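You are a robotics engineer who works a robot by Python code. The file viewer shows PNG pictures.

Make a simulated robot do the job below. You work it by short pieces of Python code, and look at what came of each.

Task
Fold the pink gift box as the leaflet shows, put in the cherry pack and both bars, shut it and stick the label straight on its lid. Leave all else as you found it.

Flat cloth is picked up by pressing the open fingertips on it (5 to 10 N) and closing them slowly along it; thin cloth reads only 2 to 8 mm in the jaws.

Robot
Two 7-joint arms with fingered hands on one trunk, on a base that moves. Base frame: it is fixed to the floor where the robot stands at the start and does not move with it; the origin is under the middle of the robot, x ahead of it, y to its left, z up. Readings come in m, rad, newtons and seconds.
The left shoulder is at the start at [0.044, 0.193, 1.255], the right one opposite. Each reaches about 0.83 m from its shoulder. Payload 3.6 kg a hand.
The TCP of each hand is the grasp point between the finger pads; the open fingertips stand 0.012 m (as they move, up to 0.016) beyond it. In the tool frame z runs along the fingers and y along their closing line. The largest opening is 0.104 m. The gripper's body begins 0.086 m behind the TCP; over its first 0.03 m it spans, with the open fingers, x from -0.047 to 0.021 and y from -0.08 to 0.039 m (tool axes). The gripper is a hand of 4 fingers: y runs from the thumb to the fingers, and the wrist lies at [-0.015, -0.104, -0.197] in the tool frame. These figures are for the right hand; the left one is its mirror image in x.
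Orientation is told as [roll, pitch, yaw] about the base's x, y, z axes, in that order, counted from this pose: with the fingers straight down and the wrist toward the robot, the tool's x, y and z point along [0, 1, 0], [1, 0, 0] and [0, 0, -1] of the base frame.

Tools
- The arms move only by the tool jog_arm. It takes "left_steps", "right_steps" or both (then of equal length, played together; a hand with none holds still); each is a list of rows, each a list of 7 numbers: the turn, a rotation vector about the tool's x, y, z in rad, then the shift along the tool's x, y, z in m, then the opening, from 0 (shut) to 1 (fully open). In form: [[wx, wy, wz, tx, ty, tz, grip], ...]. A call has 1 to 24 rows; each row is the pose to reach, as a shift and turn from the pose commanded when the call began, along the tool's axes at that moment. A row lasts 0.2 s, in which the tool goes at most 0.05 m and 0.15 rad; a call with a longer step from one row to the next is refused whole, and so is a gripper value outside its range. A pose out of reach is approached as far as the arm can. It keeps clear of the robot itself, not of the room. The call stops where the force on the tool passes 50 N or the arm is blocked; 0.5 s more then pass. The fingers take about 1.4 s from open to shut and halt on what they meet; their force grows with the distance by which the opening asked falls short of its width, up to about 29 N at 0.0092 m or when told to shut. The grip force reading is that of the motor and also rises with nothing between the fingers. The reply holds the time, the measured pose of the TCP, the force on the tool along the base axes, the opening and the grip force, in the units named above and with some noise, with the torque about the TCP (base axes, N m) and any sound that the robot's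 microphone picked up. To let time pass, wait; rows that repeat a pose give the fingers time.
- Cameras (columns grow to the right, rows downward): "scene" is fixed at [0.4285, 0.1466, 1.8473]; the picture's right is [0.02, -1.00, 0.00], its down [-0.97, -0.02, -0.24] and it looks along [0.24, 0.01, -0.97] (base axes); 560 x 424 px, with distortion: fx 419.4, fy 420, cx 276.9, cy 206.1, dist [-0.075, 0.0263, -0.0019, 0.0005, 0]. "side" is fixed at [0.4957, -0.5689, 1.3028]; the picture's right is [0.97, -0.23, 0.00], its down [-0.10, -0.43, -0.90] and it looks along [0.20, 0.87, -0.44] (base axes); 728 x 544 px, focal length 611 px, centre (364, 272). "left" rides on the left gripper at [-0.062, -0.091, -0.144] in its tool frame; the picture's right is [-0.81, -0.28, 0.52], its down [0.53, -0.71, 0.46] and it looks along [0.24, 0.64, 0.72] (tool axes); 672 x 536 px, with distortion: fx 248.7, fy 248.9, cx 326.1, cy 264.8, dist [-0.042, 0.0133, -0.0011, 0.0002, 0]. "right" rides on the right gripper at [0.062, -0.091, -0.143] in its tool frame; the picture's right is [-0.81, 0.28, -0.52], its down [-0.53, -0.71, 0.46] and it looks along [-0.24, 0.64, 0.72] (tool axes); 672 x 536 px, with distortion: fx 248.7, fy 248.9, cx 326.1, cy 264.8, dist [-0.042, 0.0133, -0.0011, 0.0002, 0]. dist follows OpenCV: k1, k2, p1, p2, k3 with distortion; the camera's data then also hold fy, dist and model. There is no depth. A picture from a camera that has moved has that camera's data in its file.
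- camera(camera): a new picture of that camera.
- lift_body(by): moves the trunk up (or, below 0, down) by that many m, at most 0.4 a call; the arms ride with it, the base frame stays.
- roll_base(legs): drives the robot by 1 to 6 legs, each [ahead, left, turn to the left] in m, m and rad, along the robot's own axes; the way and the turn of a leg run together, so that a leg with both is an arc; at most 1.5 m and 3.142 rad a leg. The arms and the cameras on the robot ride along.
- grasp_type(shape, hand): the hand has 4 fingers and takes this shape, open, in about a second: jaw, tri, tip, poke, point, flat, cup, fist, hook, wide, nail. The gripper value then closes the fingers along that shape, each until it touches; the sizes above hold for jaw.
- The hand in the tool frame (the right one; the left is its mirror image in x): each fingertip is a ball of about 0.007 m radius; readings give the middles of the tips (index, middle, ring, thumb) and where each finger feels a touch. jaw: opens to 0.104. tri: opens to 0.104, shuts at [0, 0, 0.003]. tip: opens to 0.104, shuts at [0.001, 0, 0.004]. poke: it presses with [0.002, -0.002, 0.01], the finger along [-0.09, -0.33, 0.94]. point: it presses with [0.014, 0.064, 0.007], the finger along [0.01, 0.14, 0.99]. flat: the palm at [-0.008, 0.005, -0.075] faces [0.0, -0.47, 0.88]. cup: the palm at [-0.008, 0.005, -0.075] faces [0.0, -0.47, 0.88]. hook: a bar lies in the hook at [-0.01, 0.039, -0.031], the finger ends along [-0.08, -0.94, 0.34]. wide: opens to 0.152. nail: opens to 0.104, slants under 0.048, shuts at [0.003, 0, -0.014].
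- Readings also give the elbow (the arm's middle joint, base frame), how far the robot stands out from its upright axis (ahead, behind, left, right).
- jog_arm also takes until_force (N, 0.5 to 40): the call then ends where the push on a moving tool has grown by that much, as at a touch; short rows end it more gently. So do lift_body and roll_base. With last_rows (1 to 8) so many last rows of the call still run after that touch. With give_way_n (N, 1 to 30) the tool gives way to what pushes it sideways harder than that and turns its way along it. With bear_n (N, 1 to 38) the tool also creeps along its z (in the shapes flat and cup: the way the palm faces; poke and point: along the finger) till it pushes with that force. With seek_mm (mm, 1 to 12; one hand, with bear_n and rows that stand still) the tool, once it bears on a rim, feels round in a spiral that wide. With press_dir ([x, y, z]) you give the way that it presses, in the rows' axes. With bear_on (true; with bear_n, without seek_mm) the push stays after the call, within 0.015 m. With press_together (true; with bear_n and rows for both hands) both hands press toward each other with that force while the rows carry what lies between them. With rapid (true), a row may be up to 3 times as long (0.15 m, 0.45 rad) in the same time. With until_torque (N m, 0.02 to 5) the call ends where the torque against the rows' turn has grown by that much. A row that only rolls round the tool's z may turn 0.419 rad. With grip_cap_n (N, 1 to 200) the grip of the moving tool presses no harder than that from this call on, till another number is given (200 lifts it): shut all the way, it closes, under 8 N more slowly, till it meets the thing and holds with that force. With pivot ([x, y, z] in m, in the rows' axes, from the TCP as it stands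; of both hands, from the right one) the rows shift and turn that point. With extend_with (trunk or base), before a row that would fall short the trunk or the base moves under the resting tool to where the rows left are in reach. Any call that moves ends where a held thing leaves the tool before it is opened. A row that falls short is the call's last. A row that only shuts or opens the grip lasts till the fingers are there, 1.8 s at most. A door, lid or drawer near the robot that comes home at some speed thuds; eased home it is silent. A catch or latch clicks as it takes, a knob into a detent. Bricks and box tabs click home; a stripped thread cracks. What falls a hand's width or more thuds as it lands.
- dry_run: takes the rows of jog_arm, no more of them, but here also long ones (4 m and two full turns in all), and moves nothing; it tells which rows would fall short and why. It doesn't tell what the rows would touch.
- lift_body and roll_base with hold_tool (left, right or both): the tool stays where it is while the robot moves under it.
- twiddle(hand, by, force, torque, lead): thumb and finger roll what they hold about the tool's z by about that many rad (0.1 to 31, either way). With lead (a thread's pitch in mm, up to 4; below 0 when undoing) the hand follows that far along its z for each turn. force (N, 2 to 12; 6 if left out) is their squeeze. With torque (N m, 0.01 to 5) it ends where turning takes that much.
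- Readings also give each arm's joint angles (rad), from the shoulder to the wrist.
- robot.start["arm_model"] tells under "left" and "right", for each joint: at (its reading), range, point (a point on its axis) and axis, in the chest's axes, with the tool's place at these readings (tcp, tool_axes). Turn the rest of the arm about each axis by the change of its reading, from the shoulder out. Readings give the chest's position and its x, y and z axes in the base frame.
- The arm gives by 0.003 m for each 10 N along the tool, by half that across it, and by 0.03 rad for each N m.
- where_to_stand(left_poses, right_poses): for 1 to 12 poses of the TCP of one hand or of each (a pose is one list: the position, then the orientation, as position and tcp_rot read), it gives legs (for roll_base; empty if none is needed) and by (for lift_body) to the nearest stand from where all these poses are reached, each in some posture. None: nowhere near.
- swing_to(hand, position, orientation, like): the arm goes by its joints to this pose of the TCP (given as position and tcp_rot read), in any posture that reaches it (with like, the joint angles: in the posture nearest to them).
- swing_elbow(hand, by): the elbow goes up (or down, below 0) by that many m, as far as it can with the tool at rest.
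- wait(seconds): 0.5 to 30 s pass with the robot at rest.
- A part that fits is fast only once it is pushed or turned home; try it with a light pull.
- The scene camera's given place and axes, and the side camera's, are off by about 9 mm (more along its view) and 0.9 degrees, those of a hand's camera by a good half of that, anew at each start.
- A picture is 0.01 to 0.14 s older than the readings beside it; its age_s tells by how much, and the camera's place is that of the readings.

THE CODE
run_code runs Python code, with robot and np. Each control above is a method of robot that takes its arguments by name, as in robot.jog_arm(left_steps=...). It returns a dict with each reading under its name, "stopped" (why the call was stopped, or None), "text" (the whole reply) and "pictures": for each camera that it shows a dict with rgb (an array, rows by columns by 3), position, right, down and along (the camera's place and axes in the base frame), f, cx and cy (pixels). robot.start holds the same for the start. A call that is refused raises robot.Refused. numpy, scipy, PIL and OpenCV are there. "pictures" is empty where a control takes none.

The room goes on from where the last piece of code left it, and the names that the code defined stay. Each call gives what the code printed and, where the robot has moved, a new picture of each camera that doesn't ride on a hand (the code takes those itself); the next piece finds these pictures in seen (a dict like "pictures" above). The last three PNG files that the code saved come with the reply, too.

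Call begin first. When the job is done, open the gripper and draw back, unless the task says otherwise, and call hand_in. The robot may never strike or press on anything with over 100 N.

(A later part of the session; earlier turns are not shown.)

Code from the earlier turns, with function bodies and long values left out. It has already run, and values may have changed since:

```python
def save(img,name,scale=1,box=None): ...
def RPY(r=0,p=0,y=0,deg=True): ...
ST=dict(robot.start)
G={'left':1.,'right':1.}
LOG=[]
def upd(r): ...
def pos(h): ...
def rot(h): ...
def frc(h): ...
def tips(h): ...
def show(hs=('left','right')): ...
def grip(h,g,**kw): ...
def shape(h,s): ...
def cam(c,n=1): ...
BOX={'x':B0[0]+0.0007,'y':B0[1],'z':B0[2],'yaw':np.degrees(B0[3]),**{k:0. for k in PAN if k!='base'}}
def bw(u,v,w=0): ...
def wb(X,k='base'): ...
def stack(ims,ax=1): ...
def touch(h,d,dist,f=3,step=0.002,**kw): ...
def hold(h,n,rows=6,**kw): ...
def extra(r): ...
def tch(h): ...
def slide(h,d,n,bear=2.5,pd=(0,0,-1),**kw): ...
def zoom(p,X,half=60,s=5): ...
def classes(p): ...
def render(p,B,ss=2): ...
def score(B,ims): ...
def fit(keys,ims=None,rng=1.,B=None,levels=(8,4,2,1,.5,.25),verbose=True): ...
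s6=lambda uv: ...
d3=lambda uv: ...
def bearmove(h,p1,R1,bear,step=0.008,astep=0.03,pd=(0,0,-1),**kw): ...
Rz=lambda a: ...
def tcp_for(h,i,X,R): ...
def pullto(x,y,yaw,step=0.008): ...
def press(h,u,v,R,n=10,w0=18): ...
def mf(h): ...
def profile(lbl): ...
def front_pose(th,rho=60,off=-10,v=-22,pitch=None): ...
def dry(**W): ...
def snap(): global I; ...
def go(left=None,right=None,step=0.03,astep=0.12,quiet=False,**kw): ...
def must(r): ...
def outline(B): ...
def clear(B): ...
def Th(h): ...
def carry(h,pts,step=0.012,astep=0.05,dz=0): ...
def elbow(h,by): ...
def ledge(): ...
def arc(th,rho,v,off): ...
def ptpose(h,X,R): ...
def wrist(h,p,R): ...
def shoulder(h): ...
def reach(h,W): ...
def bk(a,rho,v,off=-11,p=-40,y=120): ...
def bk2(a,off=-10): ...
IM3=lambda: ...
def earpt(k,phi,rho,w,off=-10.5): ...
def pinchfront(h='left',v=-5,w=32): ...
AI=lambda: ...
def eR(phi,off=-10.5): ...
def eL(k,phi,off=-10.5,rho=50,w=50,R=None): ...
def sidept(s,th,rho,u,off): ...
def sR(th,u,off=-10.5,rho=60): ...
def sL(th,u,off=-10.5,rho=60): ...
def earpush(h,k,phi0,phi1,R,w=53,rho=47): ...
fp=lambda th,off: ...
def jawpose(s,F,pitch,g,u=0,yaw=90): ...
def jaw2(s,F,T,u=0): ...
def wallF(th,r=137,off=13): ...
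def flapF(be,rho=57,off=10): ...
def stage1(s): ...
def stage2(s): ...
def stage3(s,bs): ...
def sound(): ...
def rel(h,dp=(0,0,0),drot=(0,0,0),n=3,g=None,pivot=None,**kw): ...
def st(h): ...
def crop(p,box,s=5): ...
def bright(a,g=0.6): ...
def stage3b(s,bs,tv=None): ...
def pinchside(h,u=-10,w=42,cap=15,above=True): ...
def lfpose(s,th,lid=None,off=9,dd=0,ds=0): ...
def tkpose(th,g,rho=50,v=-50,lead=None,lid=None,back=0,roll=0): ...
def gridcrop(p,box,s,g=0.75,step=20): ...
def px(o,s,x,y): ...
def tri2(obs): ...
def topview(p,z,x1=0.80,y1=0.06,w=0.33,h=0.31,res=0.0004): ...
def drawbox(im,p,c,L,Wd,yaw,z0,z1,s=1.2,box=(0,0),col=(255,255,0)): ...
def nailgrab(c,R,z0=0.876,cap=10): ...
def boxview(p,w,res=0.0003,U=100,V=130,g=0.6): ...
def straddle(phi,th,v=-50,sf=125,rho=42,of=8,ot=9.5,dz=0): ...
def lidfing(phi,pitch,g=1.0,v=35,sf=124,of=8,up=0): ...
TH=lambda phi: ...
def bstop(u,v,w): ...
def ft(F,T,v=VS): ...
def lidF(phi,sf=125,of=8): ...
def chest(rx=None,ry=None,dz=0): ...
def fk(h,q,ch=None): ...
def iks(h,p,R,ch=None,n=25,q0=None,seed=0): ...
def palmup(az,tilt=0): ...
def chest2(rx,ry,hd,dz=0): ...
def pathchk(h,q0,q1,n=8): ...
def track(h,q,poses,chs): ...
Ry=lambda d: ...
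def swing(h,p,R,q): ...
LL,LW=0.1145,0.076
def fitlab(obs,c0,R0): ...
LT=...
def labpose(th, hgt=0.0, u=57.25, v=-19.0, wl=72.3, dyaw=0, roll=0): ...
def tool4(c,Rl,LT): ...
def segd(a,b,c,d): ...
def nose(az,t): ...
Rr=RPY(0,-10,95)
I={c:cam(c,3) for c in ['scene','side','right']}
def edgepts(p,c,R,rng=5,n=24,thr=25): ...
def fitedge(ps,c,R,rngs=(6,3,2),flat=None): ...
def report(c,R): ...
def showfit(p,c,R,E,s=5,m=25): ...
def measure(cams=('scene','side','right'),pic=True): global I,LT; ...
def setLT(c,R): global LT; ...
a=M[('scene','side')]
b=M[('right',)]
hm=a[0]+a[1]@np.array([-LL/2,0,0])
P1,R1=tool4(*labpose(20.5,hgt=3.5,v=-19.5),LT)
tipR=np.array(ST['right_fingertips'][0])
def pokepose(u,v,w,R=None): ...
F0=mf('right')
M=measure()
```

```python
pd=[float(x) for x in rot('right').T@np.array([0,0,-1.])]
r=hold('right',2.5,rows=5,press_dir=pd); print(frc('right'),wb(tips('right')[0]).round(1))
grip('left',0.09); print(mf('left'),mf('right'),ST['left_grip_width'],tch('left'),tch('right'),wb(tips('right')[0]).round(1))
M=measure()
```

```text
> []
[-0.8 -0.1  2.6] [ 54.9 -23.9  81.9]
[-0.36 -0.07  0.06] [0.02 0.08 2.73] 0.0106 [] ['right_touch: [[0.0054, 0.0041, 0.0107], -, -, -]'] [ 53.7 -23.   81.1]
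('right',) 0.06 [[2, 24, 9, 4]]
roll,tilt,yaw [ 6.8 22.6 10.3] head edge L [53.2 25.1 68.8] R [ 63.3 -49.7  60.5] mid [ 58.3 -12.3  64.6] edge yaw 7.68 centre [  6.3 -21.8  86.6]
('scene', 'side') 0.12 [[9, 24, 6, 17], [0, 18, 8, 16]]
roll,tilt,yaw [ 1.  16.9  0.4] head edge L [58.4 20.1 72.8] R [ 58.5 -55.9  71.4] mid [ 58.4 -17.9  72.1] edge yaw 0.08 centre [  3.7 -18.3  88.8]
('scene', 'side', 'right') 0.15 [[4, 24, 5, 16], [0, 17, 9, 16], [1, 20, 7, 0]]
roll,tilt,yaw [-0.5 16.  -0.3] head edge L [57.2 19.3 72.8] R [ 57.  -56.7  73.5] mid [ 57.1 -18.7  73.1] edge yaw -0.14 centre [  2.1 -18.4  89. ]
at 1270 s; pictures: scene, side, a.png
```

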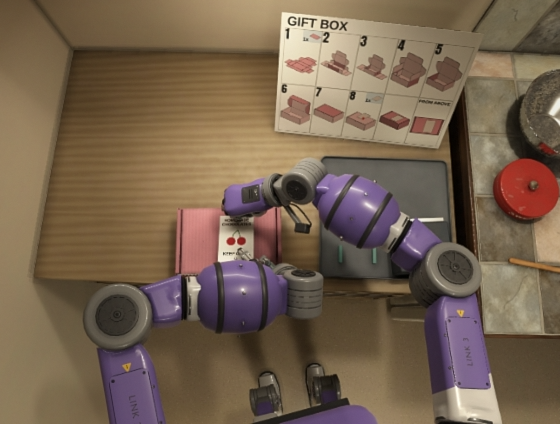

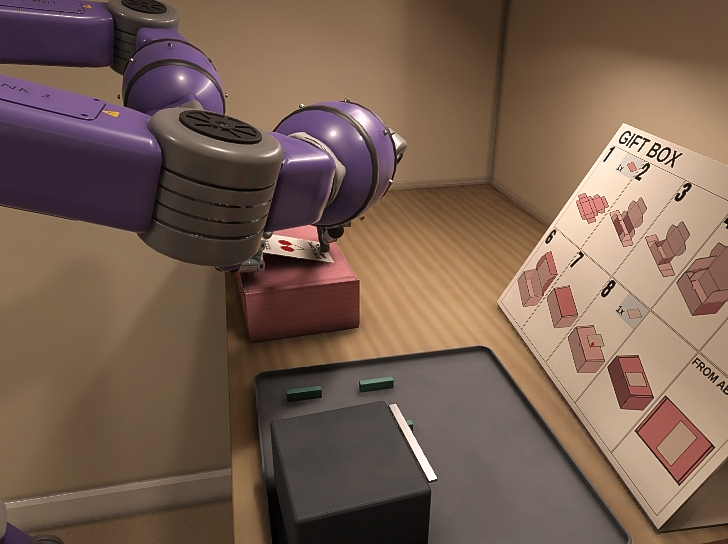

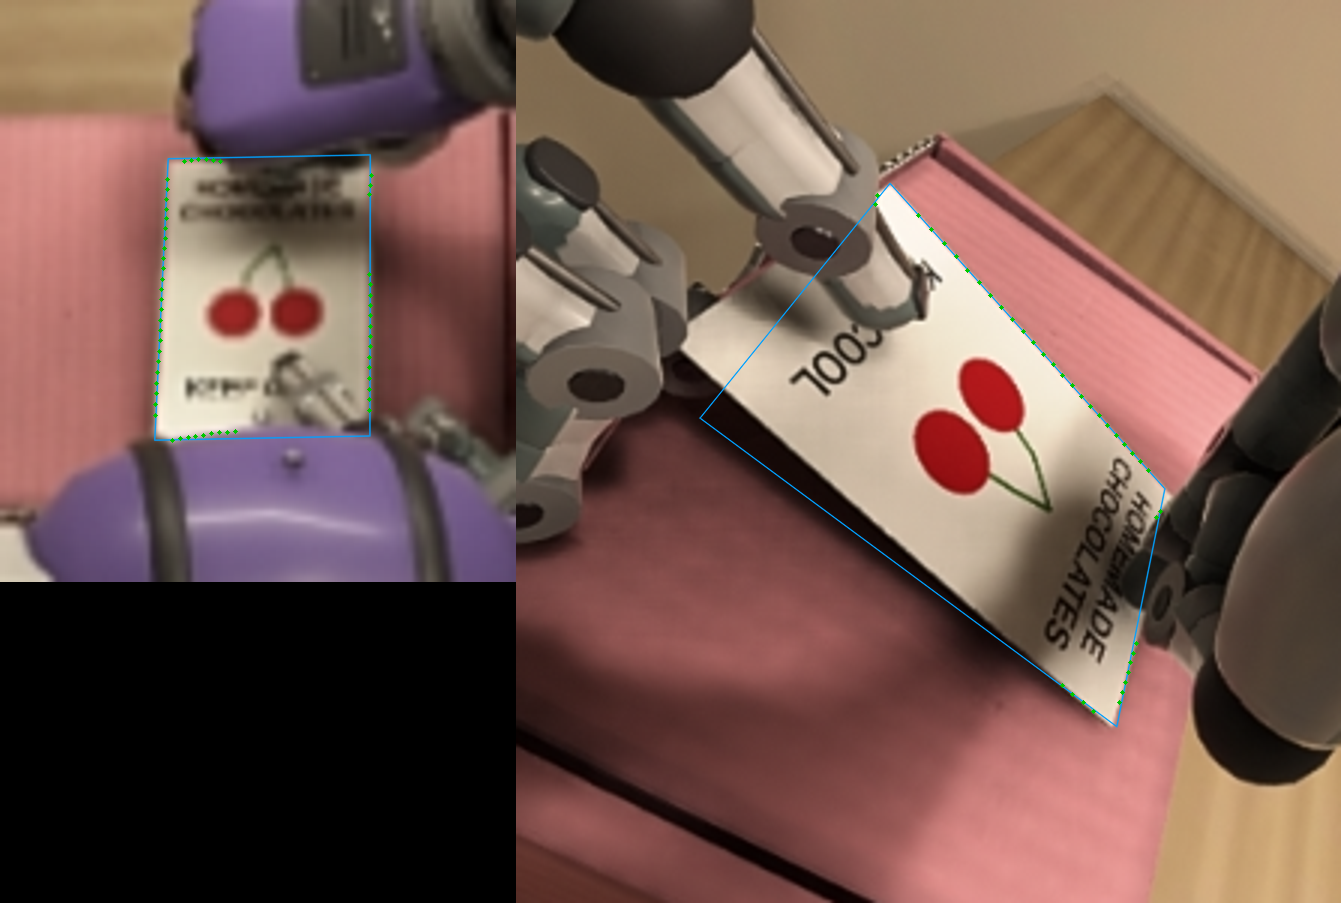

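```python
eu=Rz(BOX['yaw'])[:,0]
r=rel('left',-eu*0.012,n=8); print(frc('left'),frc('right'),wb(pos('left')).round(1)); a1=cam('right')
r=rel('left',-eu*0.022,n=12); print(frc('left'),frc('right'),wb(pos('left')).round(1),wb(tips('right')[0]).round(1),tch('right'))
I={k:cam(k,3) for k in('scene','side','right')}
save(stack([crop(a1,(100,80,450,400),2.3),crop(I['right'],(100,80,450,400),2.3)]),'a.png')
save(stack([boxview(I['right'],72.0,res=0.00035),boxview(I['scene'],72.0,res=0.00035)]),'b.png')
```

```text
[ 0.2 -0.3  0. ] [0.6 1.1 0.5] [-49.2 -36.8 106. ]
[ 0.6 -0.3 -0.5] [ 0.5 -1.4  2.8] [-70.7 -35.  106.5] [ 51.9 -24.9  78.4] ['right_touch: [[0.0049, 0.0029, 0.0098], -, -, -]']
at 1275 s; pictures: scene, side, a.png, b.png
```

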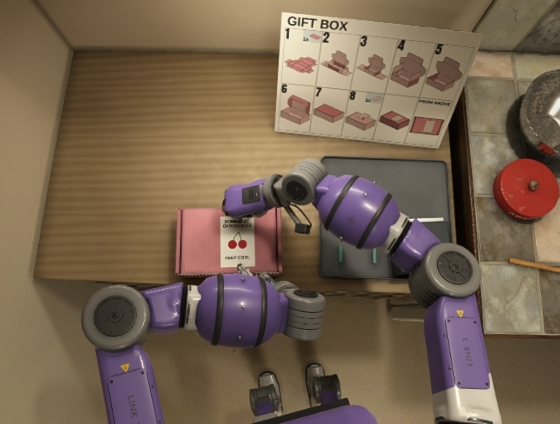

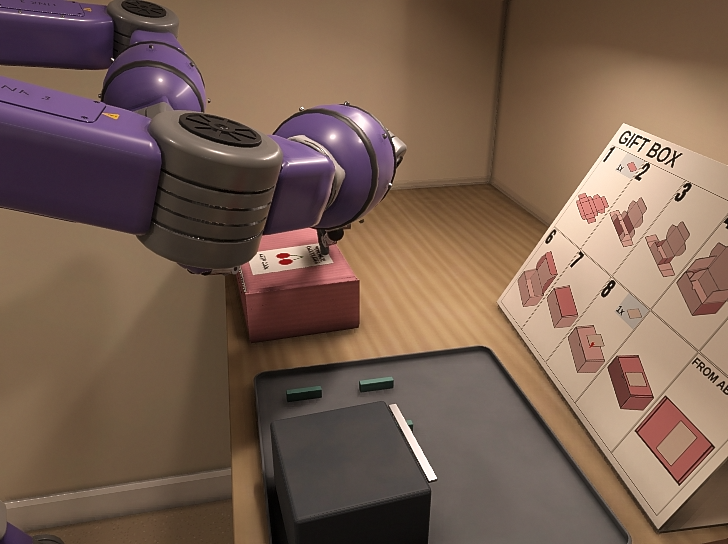

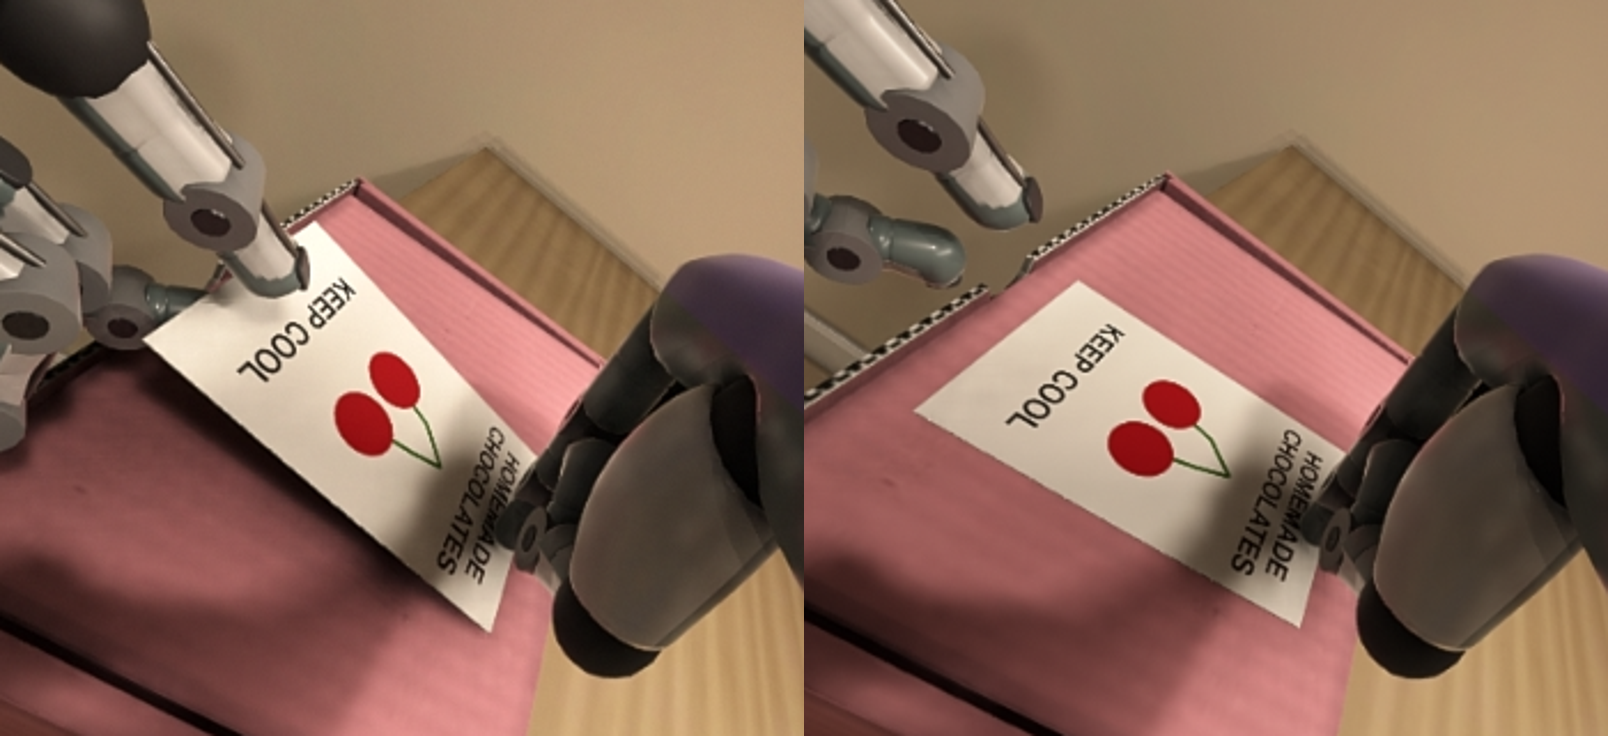

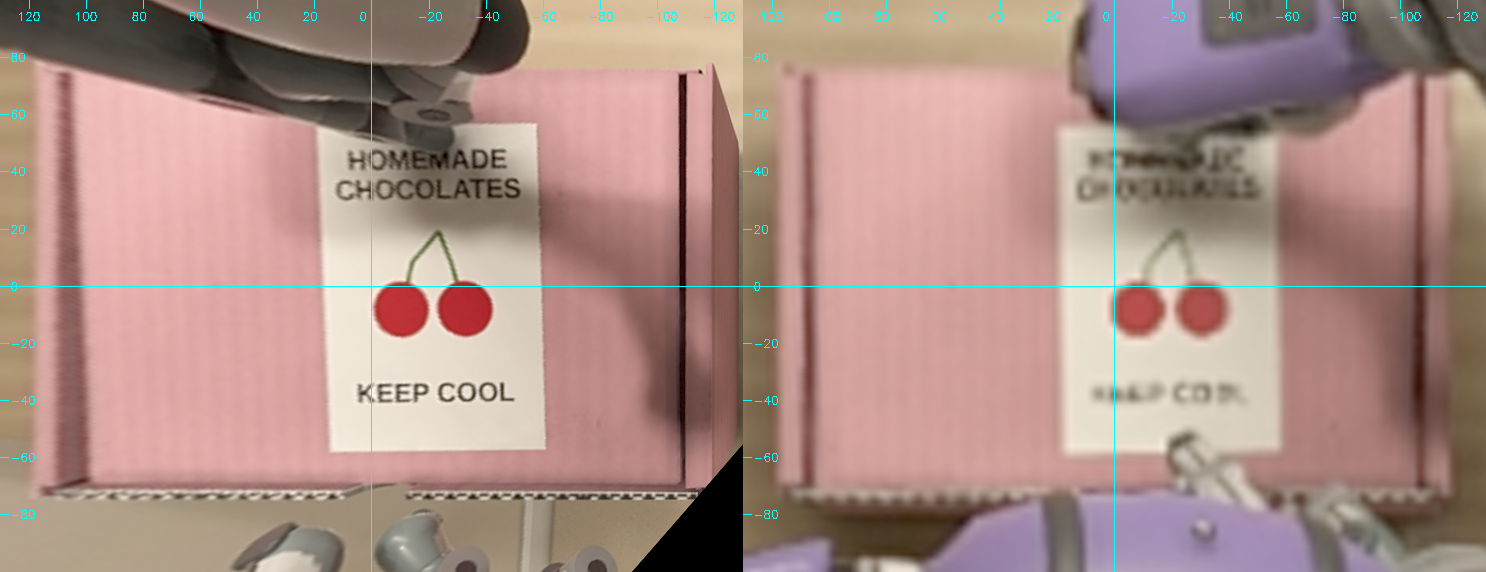

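```python
r=rel('left',-eu*0.015+np.array([0,0,0.03]),n=4)
r=rel('right',(0,0,0.02),n=4)
r=go(right=[pokepose(95,-70,150)],step=0.02); show()
I={k:cam(k,4) for k in('scene','side','right')}
def flatfit(keys=('scene','right')):
    Rl=Rz(BOX['yaw'])@Ry(-1.4)@Rz(180); c=bw(-0.7,-19.7,71.6); o={}
    for k in keys:
        c1,R1,E,m=fitedge([I[k]],c,Rl,(5,3,2)); print(k,round(m,2),[sum(j==i for j,u in E[0]) for i in range(4)]); report(c1,R1); o[k]=(c1,R1,E)
    return o
o=flatfit()
save(stack([boxview(I['right'],71.5,res=0.0003),boxview(I['scene'],71.5,res=0.0003)]),'b.png')
```

```text
left p [0.4853 0.2214 1.0006] rpy [ -13.2   65.8 -149.9] F [-0.1 -0.1  0.7] w 0.0105 gf 0.0 elb [0.4038, 0.3885, 1.2491]
right p [0.6709 0.199  1.0173] rpy [-0.2 -9.9 95. ] F [ 0.3 -0.1  0.5] w 0.0 gf 0.0 elb [0.4867, -0.1369, 1.1941]
scene 0.04 [24, 24, 24, 24]
roll,tilt,yaw [ 1.7 -0.8  0.8] head edge L [56.1 19.8 71.5] R [ 57.2 -56.2  69.2] mid [ 56.6 -18.2  70.4] edge yaw 0.82 centre [ -0.6 -19.   69.6]
right 0.03 [24, 24, 24, 24]
roll,tilt,yaw [ 0.3 -1.9  0.6] head edge L [55.5 17.6 72.7] R [ 56.3 -58.4  72.3] mid [ 55.9 -20.4  72.5] edge yaw 0.63 centre [ -1.3 -21.   70.6]
at 1280 s; pictures: scene, side, b.png
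```

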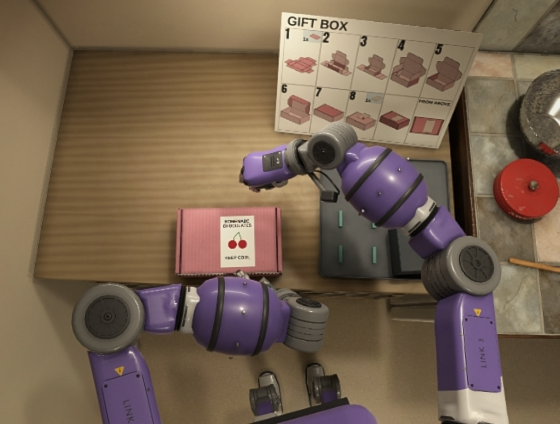

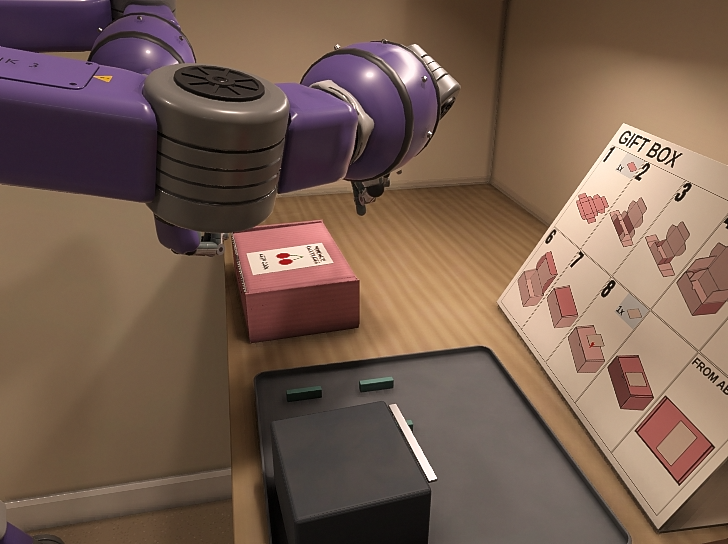

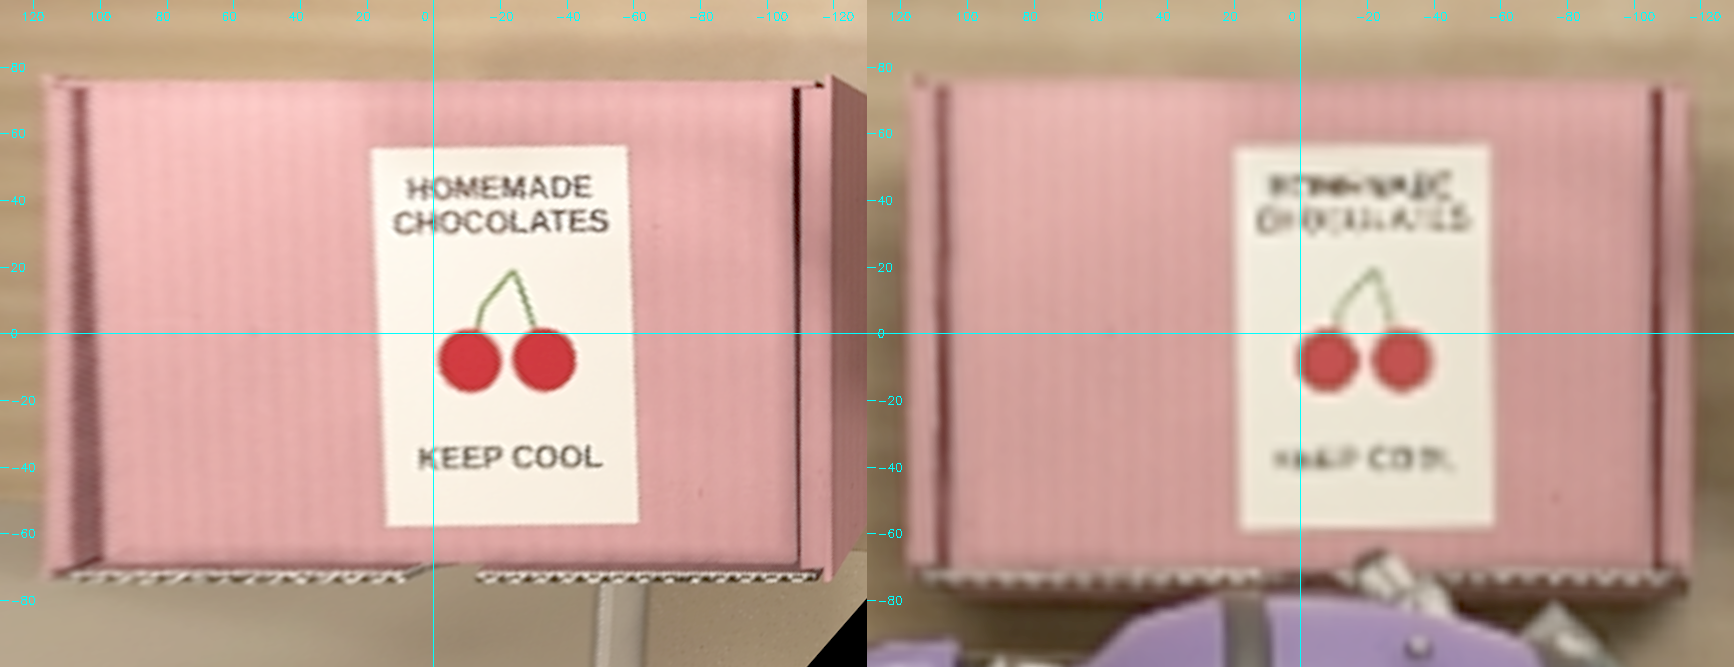

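```python
r=go(right=[((0.68,0.10,1.04),Rr)],step=0.03)
r=go(left=[((0.49,0.26,1.04),nose(25,25)),((0.52,0.32,1.07),nose(-5,30)),((0.53,0.36,1.09),nose(-35,30))],step=0.025,astep=0.1); show(); print(ledge())
q0=np.array(ST['left_joint angles']); print(q0)
Pn,Rn=np.array([0.55,0.37,1.09]),RPY(0,-10,-50)
V=iks('left',Pn,Rn,n=10)
for m,q in V: print(round(m,2),q.round(2))
qn=min(V,key=lambda x:np.abs(x[1]-q0).sum())[1]; pathchk('left',q0,qn)
```

```text
left p [0.5307 0.3608 1.0905] rpy [  0.3  60.3 144.9] F [-0.9  0.   0.1] w 0.0105 gf 0.1 elb [0.1812, 0.5777, 1.2859]
right p [0.6807 0.1    1.0388] rpy [  0.2 -10.2  95.5] F [0.2 0.3 0.6] w 0.0 gf 0.0 elb [0.473, -0.2068, 1.2057]
0.62
[ 2.147  1.227 -1.792  2.105 -1.511  1.138  0.061]
0.73 [ 1.33  1.08 -0.8   1.78  1.76 -1.15 -0.52]
0.46 [ 1.81  1.18 -1.44  1.78 -1.16  0.91  2.54]
0.14 [ 2.53 -0.26  2.38  1.78 -1.5  -1.48 -2.38]
0.06 [-0.32  2.5   0.11  1.78 -2.69 -0.57 -1.8 ]
0.0 tcp [0.529 0.361 1.089] z [ 0.71 -0.5  -0.5 ] y [-0.41  0.29 -0.87] wr [0.42 0.42 1.28] elb [0.18 0.58 1.28] cam [0.5  0.46 1.24]
0.12 tcp [0.54  0.371 1.09 ] z [ 0.8  -0.35 -0.49] y [-0.52 -0.01 -0.85] wr [0.43 0.43 1.28] elb [0.18 0.57 1.28] cam [0.49 0.48 1.23]
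0.25 tcp [0.546 0.38  1.089] z [ 0.84 -0.18 -0.52] y [-0.55 -0.31 -0.78] wr [0.44 0.43 1.28] elb [0.19 0.57 1.28] cam [0.47 0.49 1.21]
0.38 tcp [0.549 0.387 1.086] z [ 0.81 -0.02 -0.59] y [-0.48 -0.6  -0.64] wr [0.45 0.44 1.28] elb [0.19 0.57 1.27] cam [0.46 0.49 1.2 ]
0.5 tcp [0.55  0.39  1.083] z [ 0.72  0.09 -0.69] y [-0.34 -0.82 -0.46] wr [0.45 0.45 1.27] elb [0.19 0.57 1.27] cam [0.44 0.49 1.19]
0.62 tcp [0.548 0.39  1.08 ] z [ 0.59  0.14 -0.8 ] y [-0.12 -0.96 -0.26] wr [0.46 0.46 1.27] elb [0.19 0.57 1.26] cam [0.43 0.47 1.19]
0.75 tcp [0.547 0.386 1.08 ] z [ 0.42  0.12 -0.9 ] y [ 0.13 -0.99 -0.07] wr [0.46 0.47 1.27] elb [0.19 0.57 1.26] cam [0.42 0.45 1.19]
0.88 tcp [0.547 0.379 1.083] z [ 0.26  0.03 -0.97] y [ 0.39 -0.92  0.08] wr [0.47 0.48 1.27] elb [0.2  0.57 1.25] cam [0.42 0.43 1.2 ]
1.0 tcp [0.55 0.37 1.09] z [ 0.11 -0.13 -0.98] y [ 0.63 -0.75  0.17] wr [0.47 0.48 1.27] elb [0.2  0.57 1.25] cam [0.43 0.42 1.22]
at 1284 s; pictures: scene, side
```

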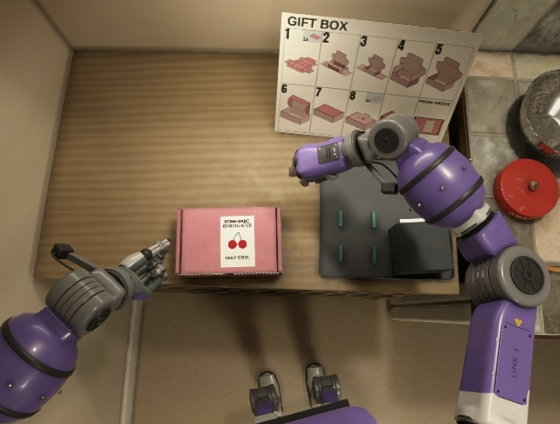

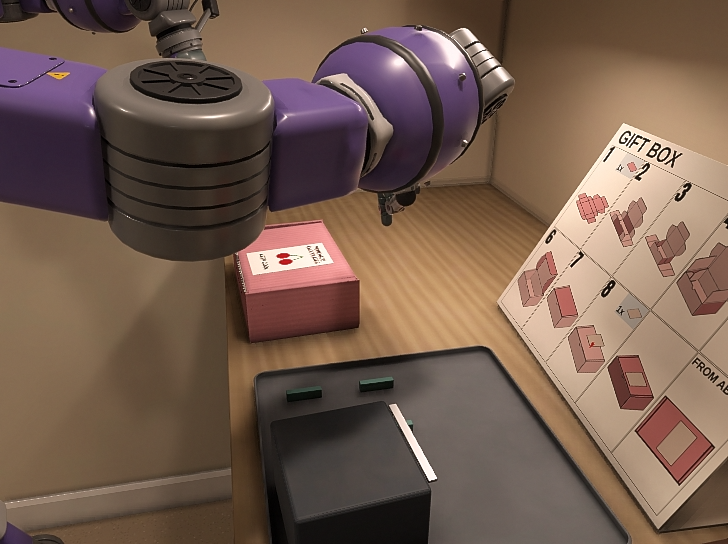

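```python
swing('left',Pn,Rn,qn); print(ledge())
tipR=np.array([0.002,0.0,0.004]); Rq=RPY(0,-10,75)
def dab(u,v,f=7,t=0.8):
    r=go(right=[pokepose(u,v,92,Rq)],step=0.02,until_force=4,quiet=True)
    r=go(right=[pokepose(u,v,66,Rq)],step=0.002,until_force=f,quiet=True)
    r=upd(robot.wait(seconds=t)); F=np.array(r.get('right_mean force',r['right_contact_force']))
    print((u,v),F.round(1),wb(tips('right')[0]).round(1),[l for l in LOG[-1].split('\n') if 'sound' in l.lower()])
    go(right=[(pos('right')+[0,0,0.018],None)],step=0.006,quiet=True)
r=go(right=[pokepose(20,-50,130,Rq)],step=0.03)
dab(0,-19.5)
I={k:cam(k,3) for k in('scene','side','right')}
save(stack([crop(I['right'],(60,60,450,420),2.2),boxview(I['scene'],71.5,res=0.0003)]),'b.png')
```

```text
None [] [1.834, 1.185, -1.447, 1.787, -1.152, 0.916, 2.536]
0.612
(0, -19.5) [-0.4 -0.2  1.7] [  1.2 -15.3  78. ] []
at 1296 s; pictures: scene, side, b.png
```

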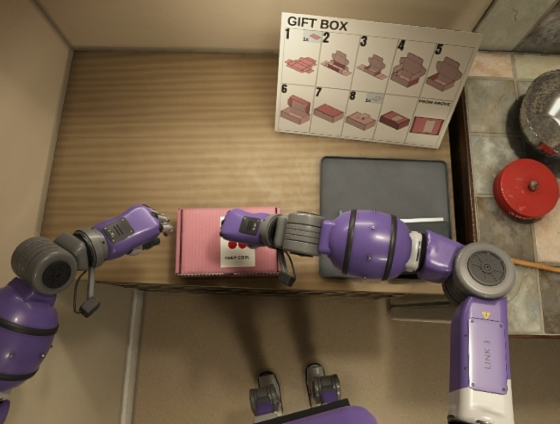

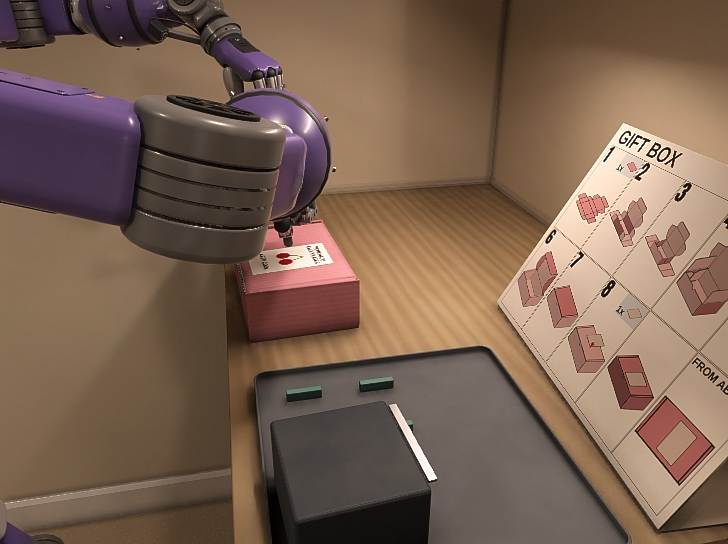

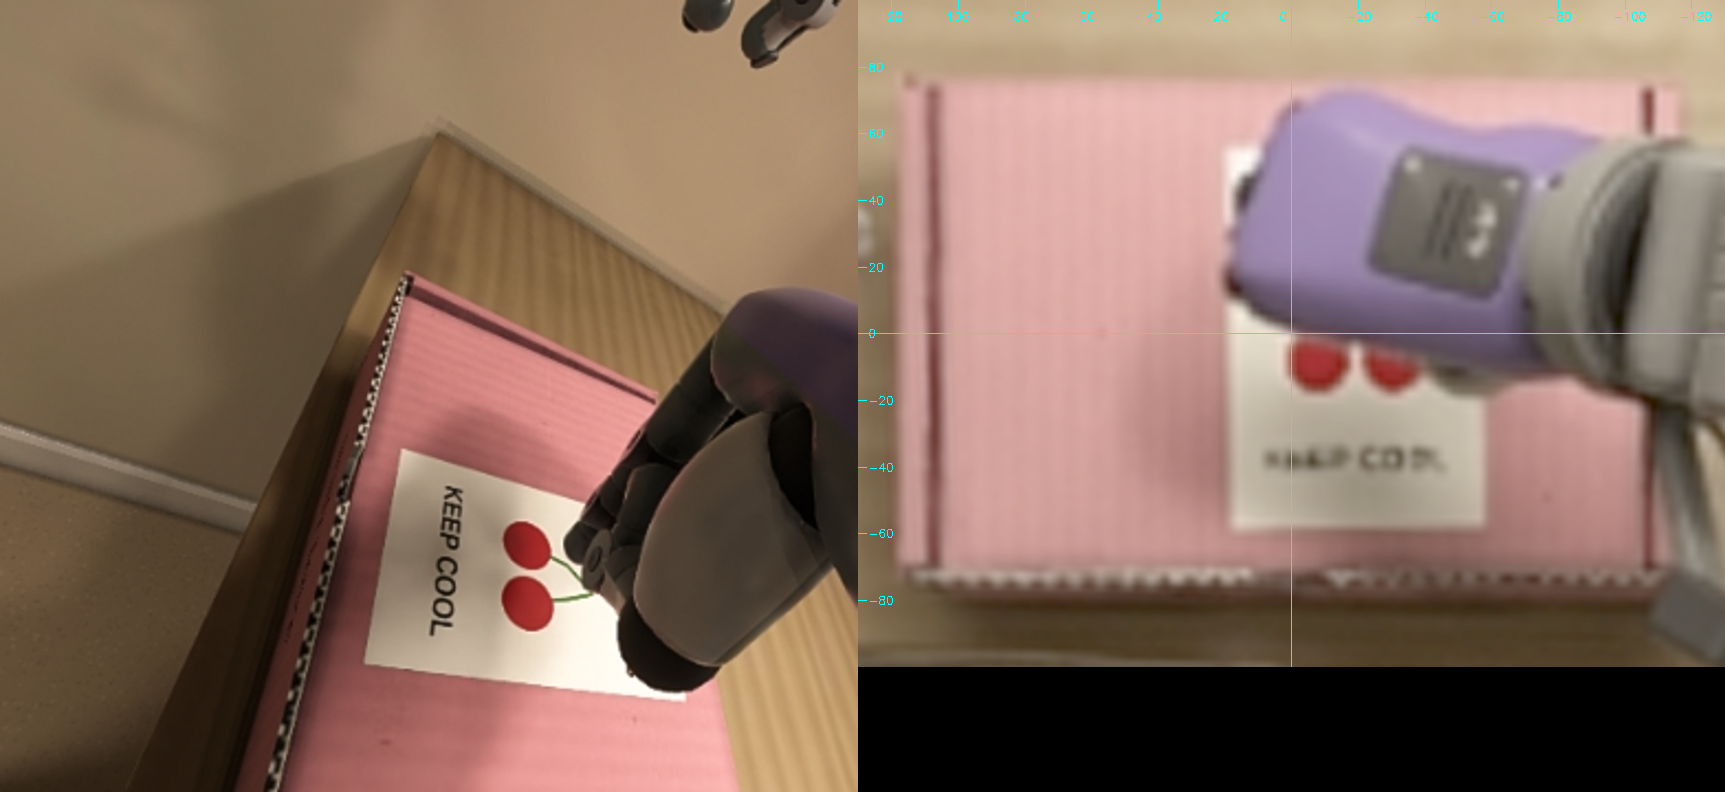

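```python
tipR=np.array([0.002,0.004,0.004])
def dab(u,v,f=7):
    r=go(right=[pokepose(u,v,88,Rq)],step=0.02,until_force=4,quiet=True)
    r=go(right=[pokepose(u,v,68,Rq)],step=0.002,until_force=2.5,quiet=True)
    pd=[float(x) for x in rot('right').T@np.array([0,0,-1.])]
    r=upd(robot.jog_arm(right_steps=[[0,0,0,0,0,0,G['right']]]*9,bear_n=f,press_dir=pd))
    print((u,v),frc('right'),wb(tips('right')[0]).round(1),r['stopped'],extra(r))
    go(right=[(pos('right')+[0,0,0.018],None)],step=0.006,quiet=True)
for u,v in [(0,-19.5),(24,-19.5),(46,-19.5),(46,8),(0,8),(-46,8),(-46,-19.5),(-24,-19.5),(-46,-47),(0,-47),(46,-47)]: dab(u,v)
r=go(right=[pokepose(60,-50,110,Rq),pokepose(95,-70,150)],step=0.02); show()
I={k:cam(k,4) for k in('scene','side','right','left')}
o=flatfit()
save(stack([boxview(I['right'],71.5,res=0.0003),boxview(I['scene'],71.5,res=0.0003)]),'b.png')
```

```text
(0, -19.5) [0.1 0.6 5.7] [ -1.5 -23.6  78.7] None []
(24, -19.5) [-0.1 -1.3  7.7] [ 23.4 -23.4  77.5] None []
(46, -19.5) [-0.6 -0.9  7.2] [ 45.  -24.7  78.9] None []
(46, 8) [-0.7 -2.8  7.5] [45.   4.4 77.8] None []
(0, 8) [-0.3 -2.4  8.3] [-0.4  4.7 76.5] None []
(-46, 8) [ 0.3 -1.9  6.3] [-46.4   3.9  73.6] None []
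(-46, -19.5) [-0.5 -0.5  6.6] [-47.4 -22.5  76.7] None []
(-24, -19.5) [ 0.2 -1.4  8. ] [-26.6 -23.2  76.5] None []
(-46, -47) [0.7 2.2 5.1] [-48.1 -49.9  76.4] None []
(0, -47) [-0.5 -2.3  6.9] [ -1.9 -50.1  76.7] None []
(46, -47) [-1.6  0.2  7.6] [ 46.3 -51.4  79. ] None []
left p [0.5496 0.3708 1.0882] rpy [  0.1 -10.1 -50.1] F [-0.2 -0.4 -0.1] w 0.0105 gf 0.1 elb [0.1995, 0.5723, 1.2424]
right p [0.6695 0.1922 1.0151] rpy [  0.  -10.2  94.8] F [-0.5  0.4 -0.4] w 0.0 gf 0.0 elb [0.4872, -0.1425, 1.1836]
scene 0.03 [24, 24, 24, 24]
roll,tilt,yaw [ 1.6 -0.8  0.8] head edge L [56.1 19.8 71.5] R [ 57.1 -56.2  69.4] mid [ 56.6 -18.2  70.4] edge yaw 0.8 centre [ -0.6 -19.   69.6]
right 0.03 [24, 24, 24, 24]
roll,tilt,yaw [ 0.2 -1.7  0.7] head edge L [54.5 17.6 72.9] R [ 55.4 -58.4  72.7] mid [ 54.9 -20.4  72.8] edge yaw 0.67 centre [ -2.3 -21.1  71.1]
at 1374 s; pictures: scene, side, b.png
```

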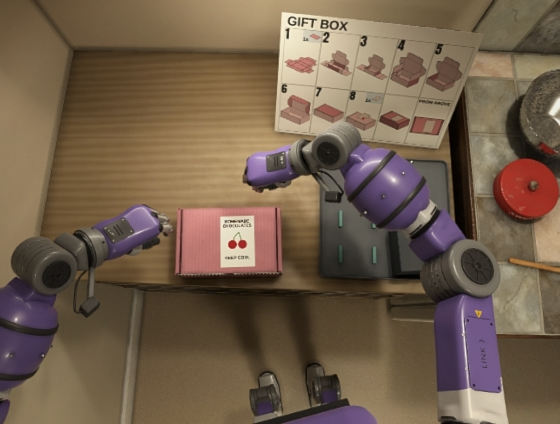

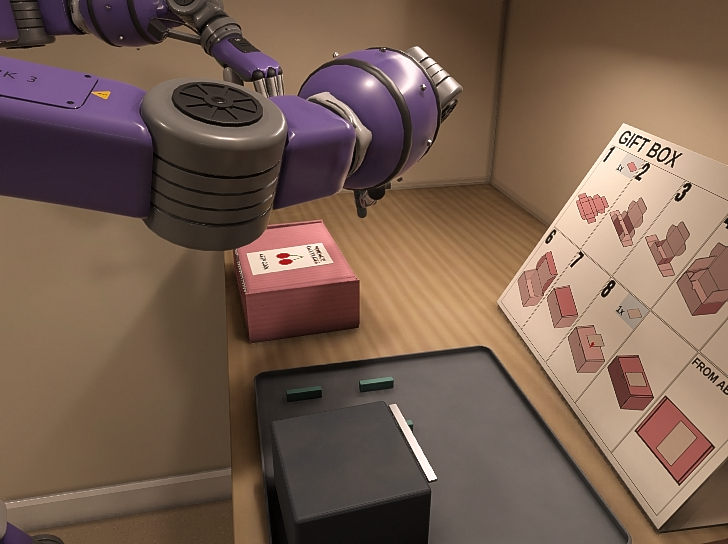

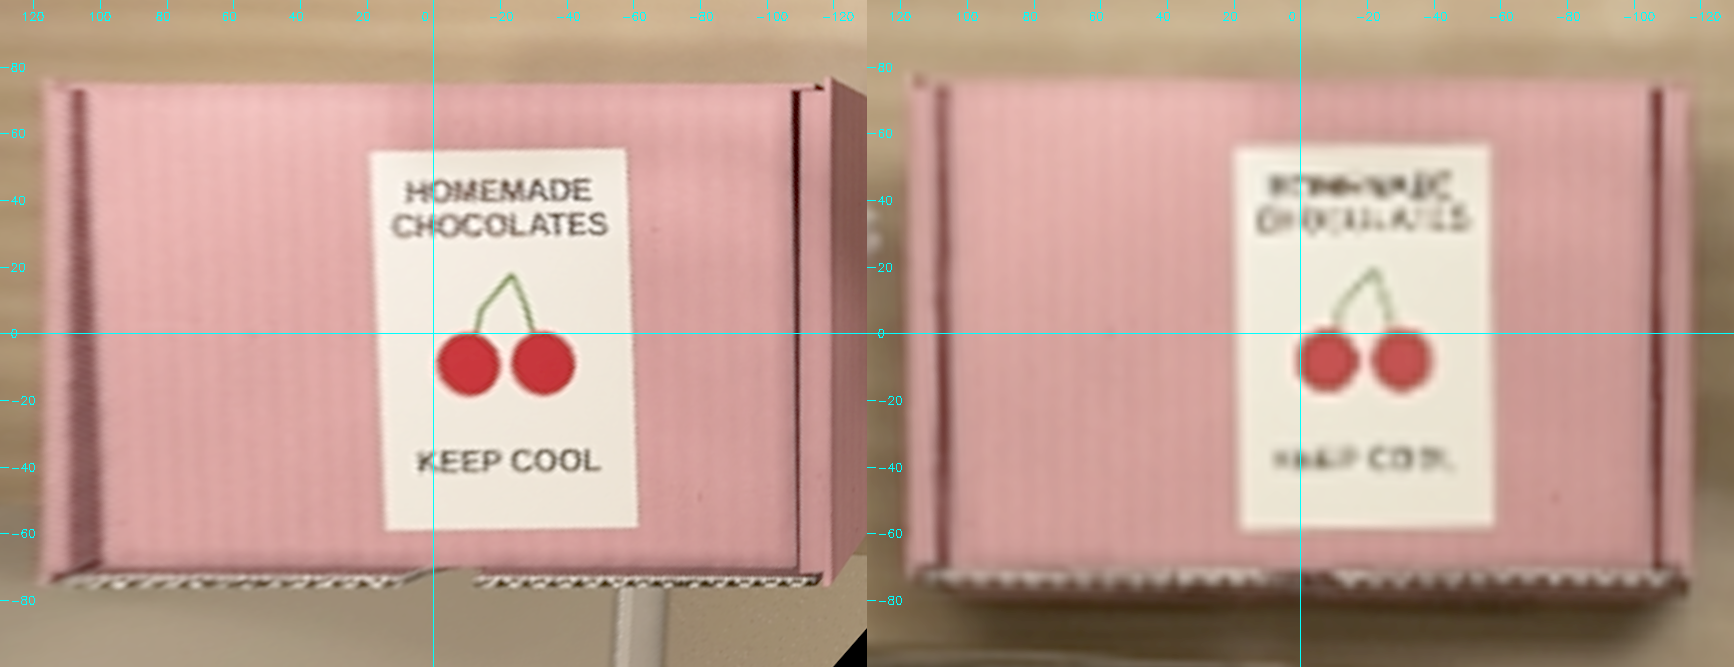

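```python
go(right=[pokepose(30,-40,120,Rq)],step=0.03)
dab(0,-19.5,12)
shape('left','poke'); Rl_=RPY(0,-10,-60); tipL=np.array([-0.002,0.003,0.004])
lp=lambda u,v,w:(bw(u,v,w)-Rl_@tipL,Rl_)
go(left=[lp(25,85,140),lp(25,85,90)],step=0.02,until_force=4,quiet=True)
go(left=[lp(25,85,68)],step=0.002,until_force=2.5,quiet=True)
hold('left',5,rows=6,press_dir=[float(x) for x in rot('left').T@np.array([0,0,-1.])]); print(frc('left'),ledge())
go(right=[pokepose(5,-35,88,Rq)],step=0.02,until_force=4,quiet=True)
go(right=[pokepose(5,-35,68,Rq)],step=0.002,until_force=2,quiet=True)
b4=cam('right',2); t0=wb(tips('right')[0])
pd=[float(x) for x in rot('right').T@np.array([0,0,-1.])]
for i in range(2):
    r=rel('right',eu*0.003,n=4,bear_n=2.5,press_dir=pd); print(frc('right'),frc('left'),(wb(tips('right')[0])-t0).round(1))
af=cam('right',2); sc=cam('scene',3)
save(stack([boxview(b4,71.5,res=0.0003),boxview(af,71.5,res=0.0003)]),'b.png'); save(boxview(sc,71.5,res=0.0003),'a.png')
```

```text
(0, -19.5) [-1.1 -1.9 13.7] [ -2.4 -23.   77.8] None []
  > []
[ 1.2 -0.1  7.2] 0.564
[ 0.4 -0.6  3. ] [-0.7  0.1  5.5] [ 3.3 -2.2  0.1]
[-0.2 -0.6  2.3] [ 0.6 -0.4  4.7] [7.7 5.1 0.4]
at 1401 s; pictures: scene, side, b.png, a.png
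```

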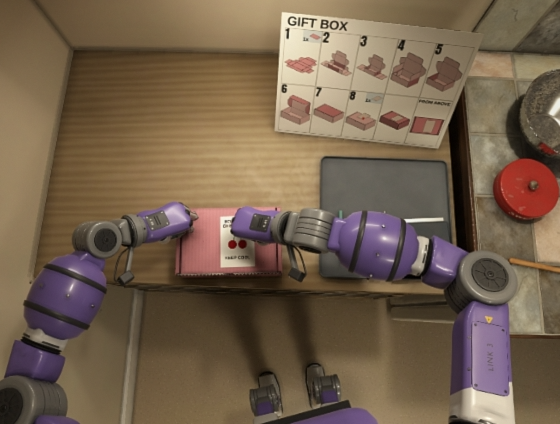

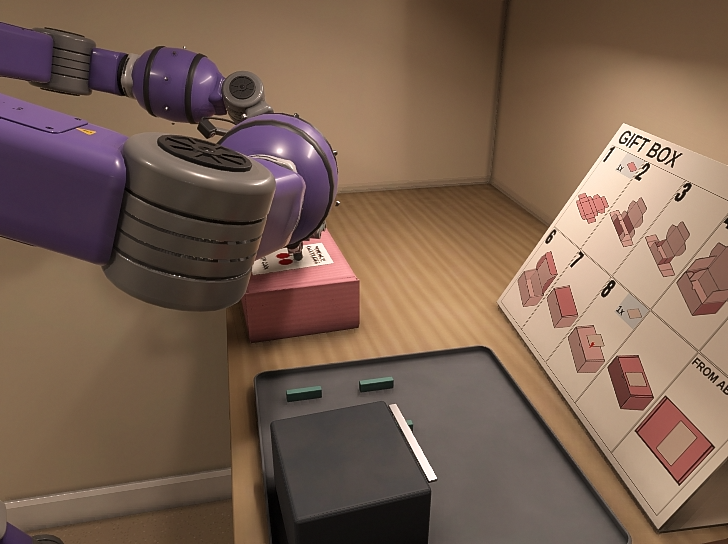

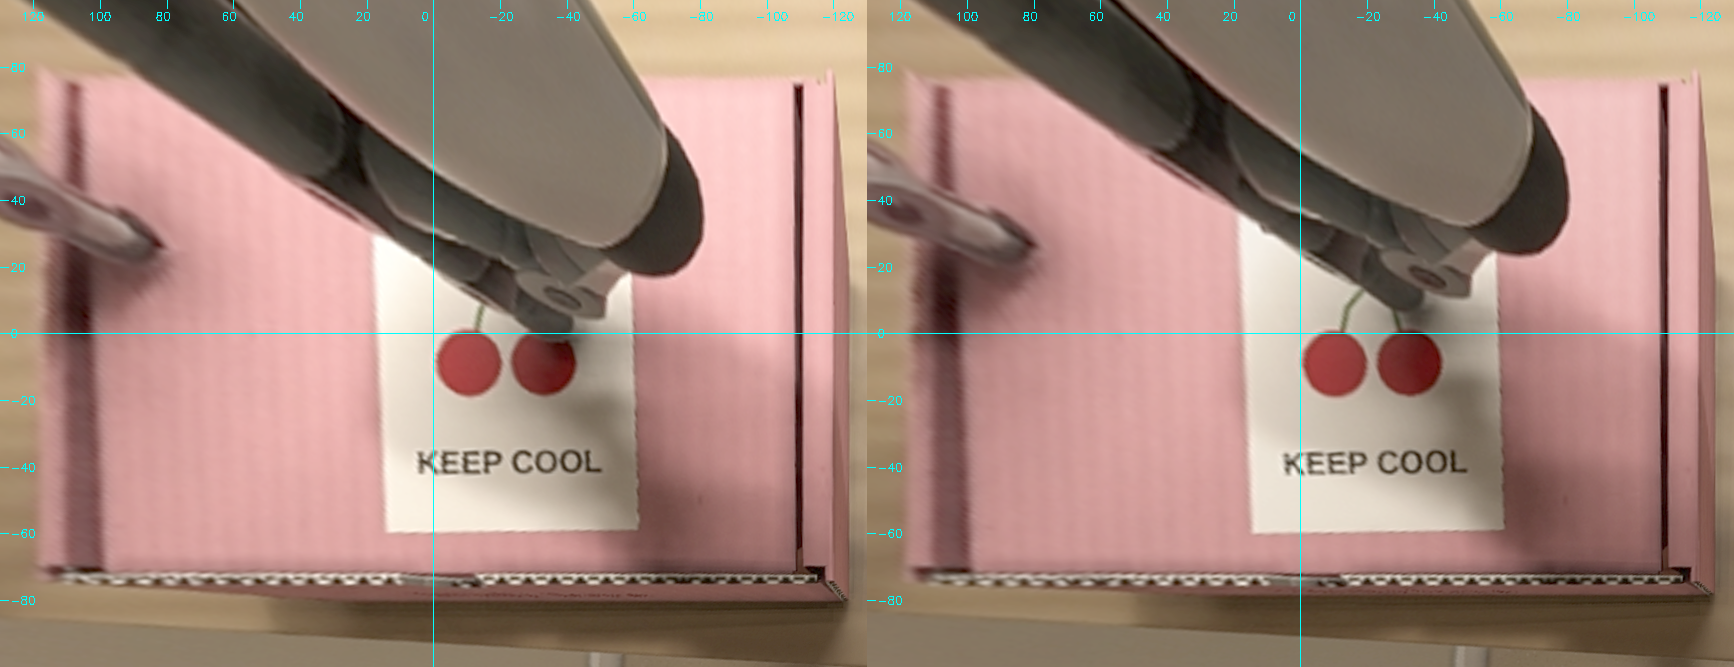

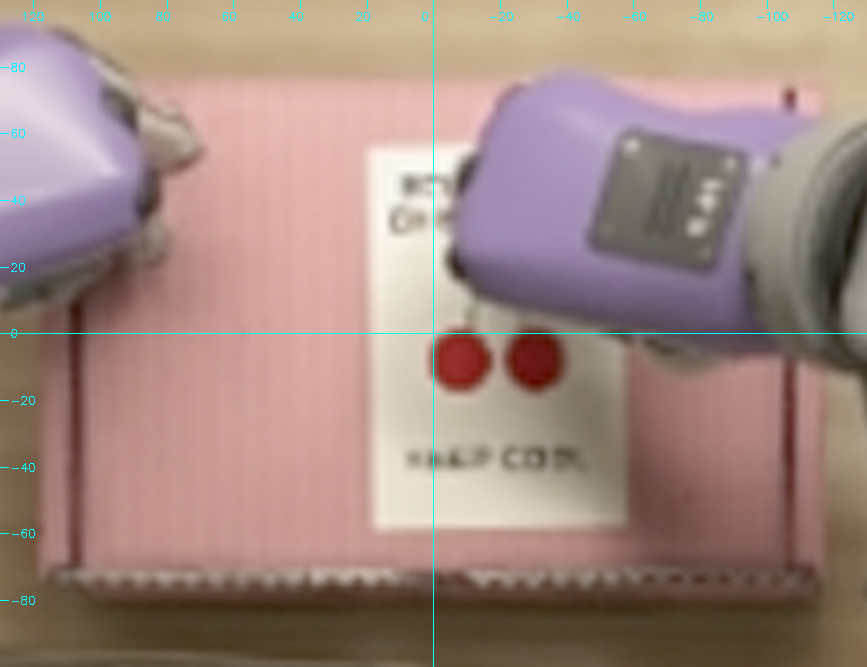

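```python
r=rel('right',(0,0,0.025),n=5); r=rel('left',(0,0,0.025),n=5)
r=go(left=[(pos('left')+[0,0,0.06],None),((0.50,0.42,1.08),RPY(0,-15,-35))],right=[(pos('right')+[0,0,0.06],None),((0.50,0.02,1.07),RPY(0,-15,55))],step=0.025)
shape('left','jaw'); shape('right','jaw'); show(); print(ledge())
r=upd(robot.wait(seconds=5))
I={k:cam(k,4) for k in('scene','side','right','left')}
o=flatfit(('scene',))
save(stack([bright(crop(I['left'],(330,60,672,400),2.4),0.8),bright(crop(I['right'],(20,30,360,370),2.4),0.8)]),'a.png')
save(stack([boxview(I['scene'],71.5,res=0.0003),crop(I['side'],(210,200,390,360),4.2)]),'b.png')
```

```text
left p [0.499  0.4207 1.0794] rpy [  0.1 -15.2 -35.5] F [-0.5 -0.3 -0.8] w 0.1037 gf 0.0 elb [0.1026, 0.5818, 1.251]
right p [0.4989 0.0213 1.0701] rpy [ -0.1 -14.9  55.2] F [-0.1 -0.7 -0.5] w 0.0951 gf 0.2 elb [0.3249, -0.385, 1.2341]
0.64
scene 0.04 [24, 24, 24, 24]
roll,tilt,yaw [ 2.3 -1.1  0.8] head edge L [56.  19.7 72.5] R [ 57.1 -56.3  69.5] mid [ 56.6 -18.3  71. ] edge yaw 0.82 centre [ -0.7 -19.1  69.9]
at 1414 s; pictures: scene, side, a.png, b.png
```

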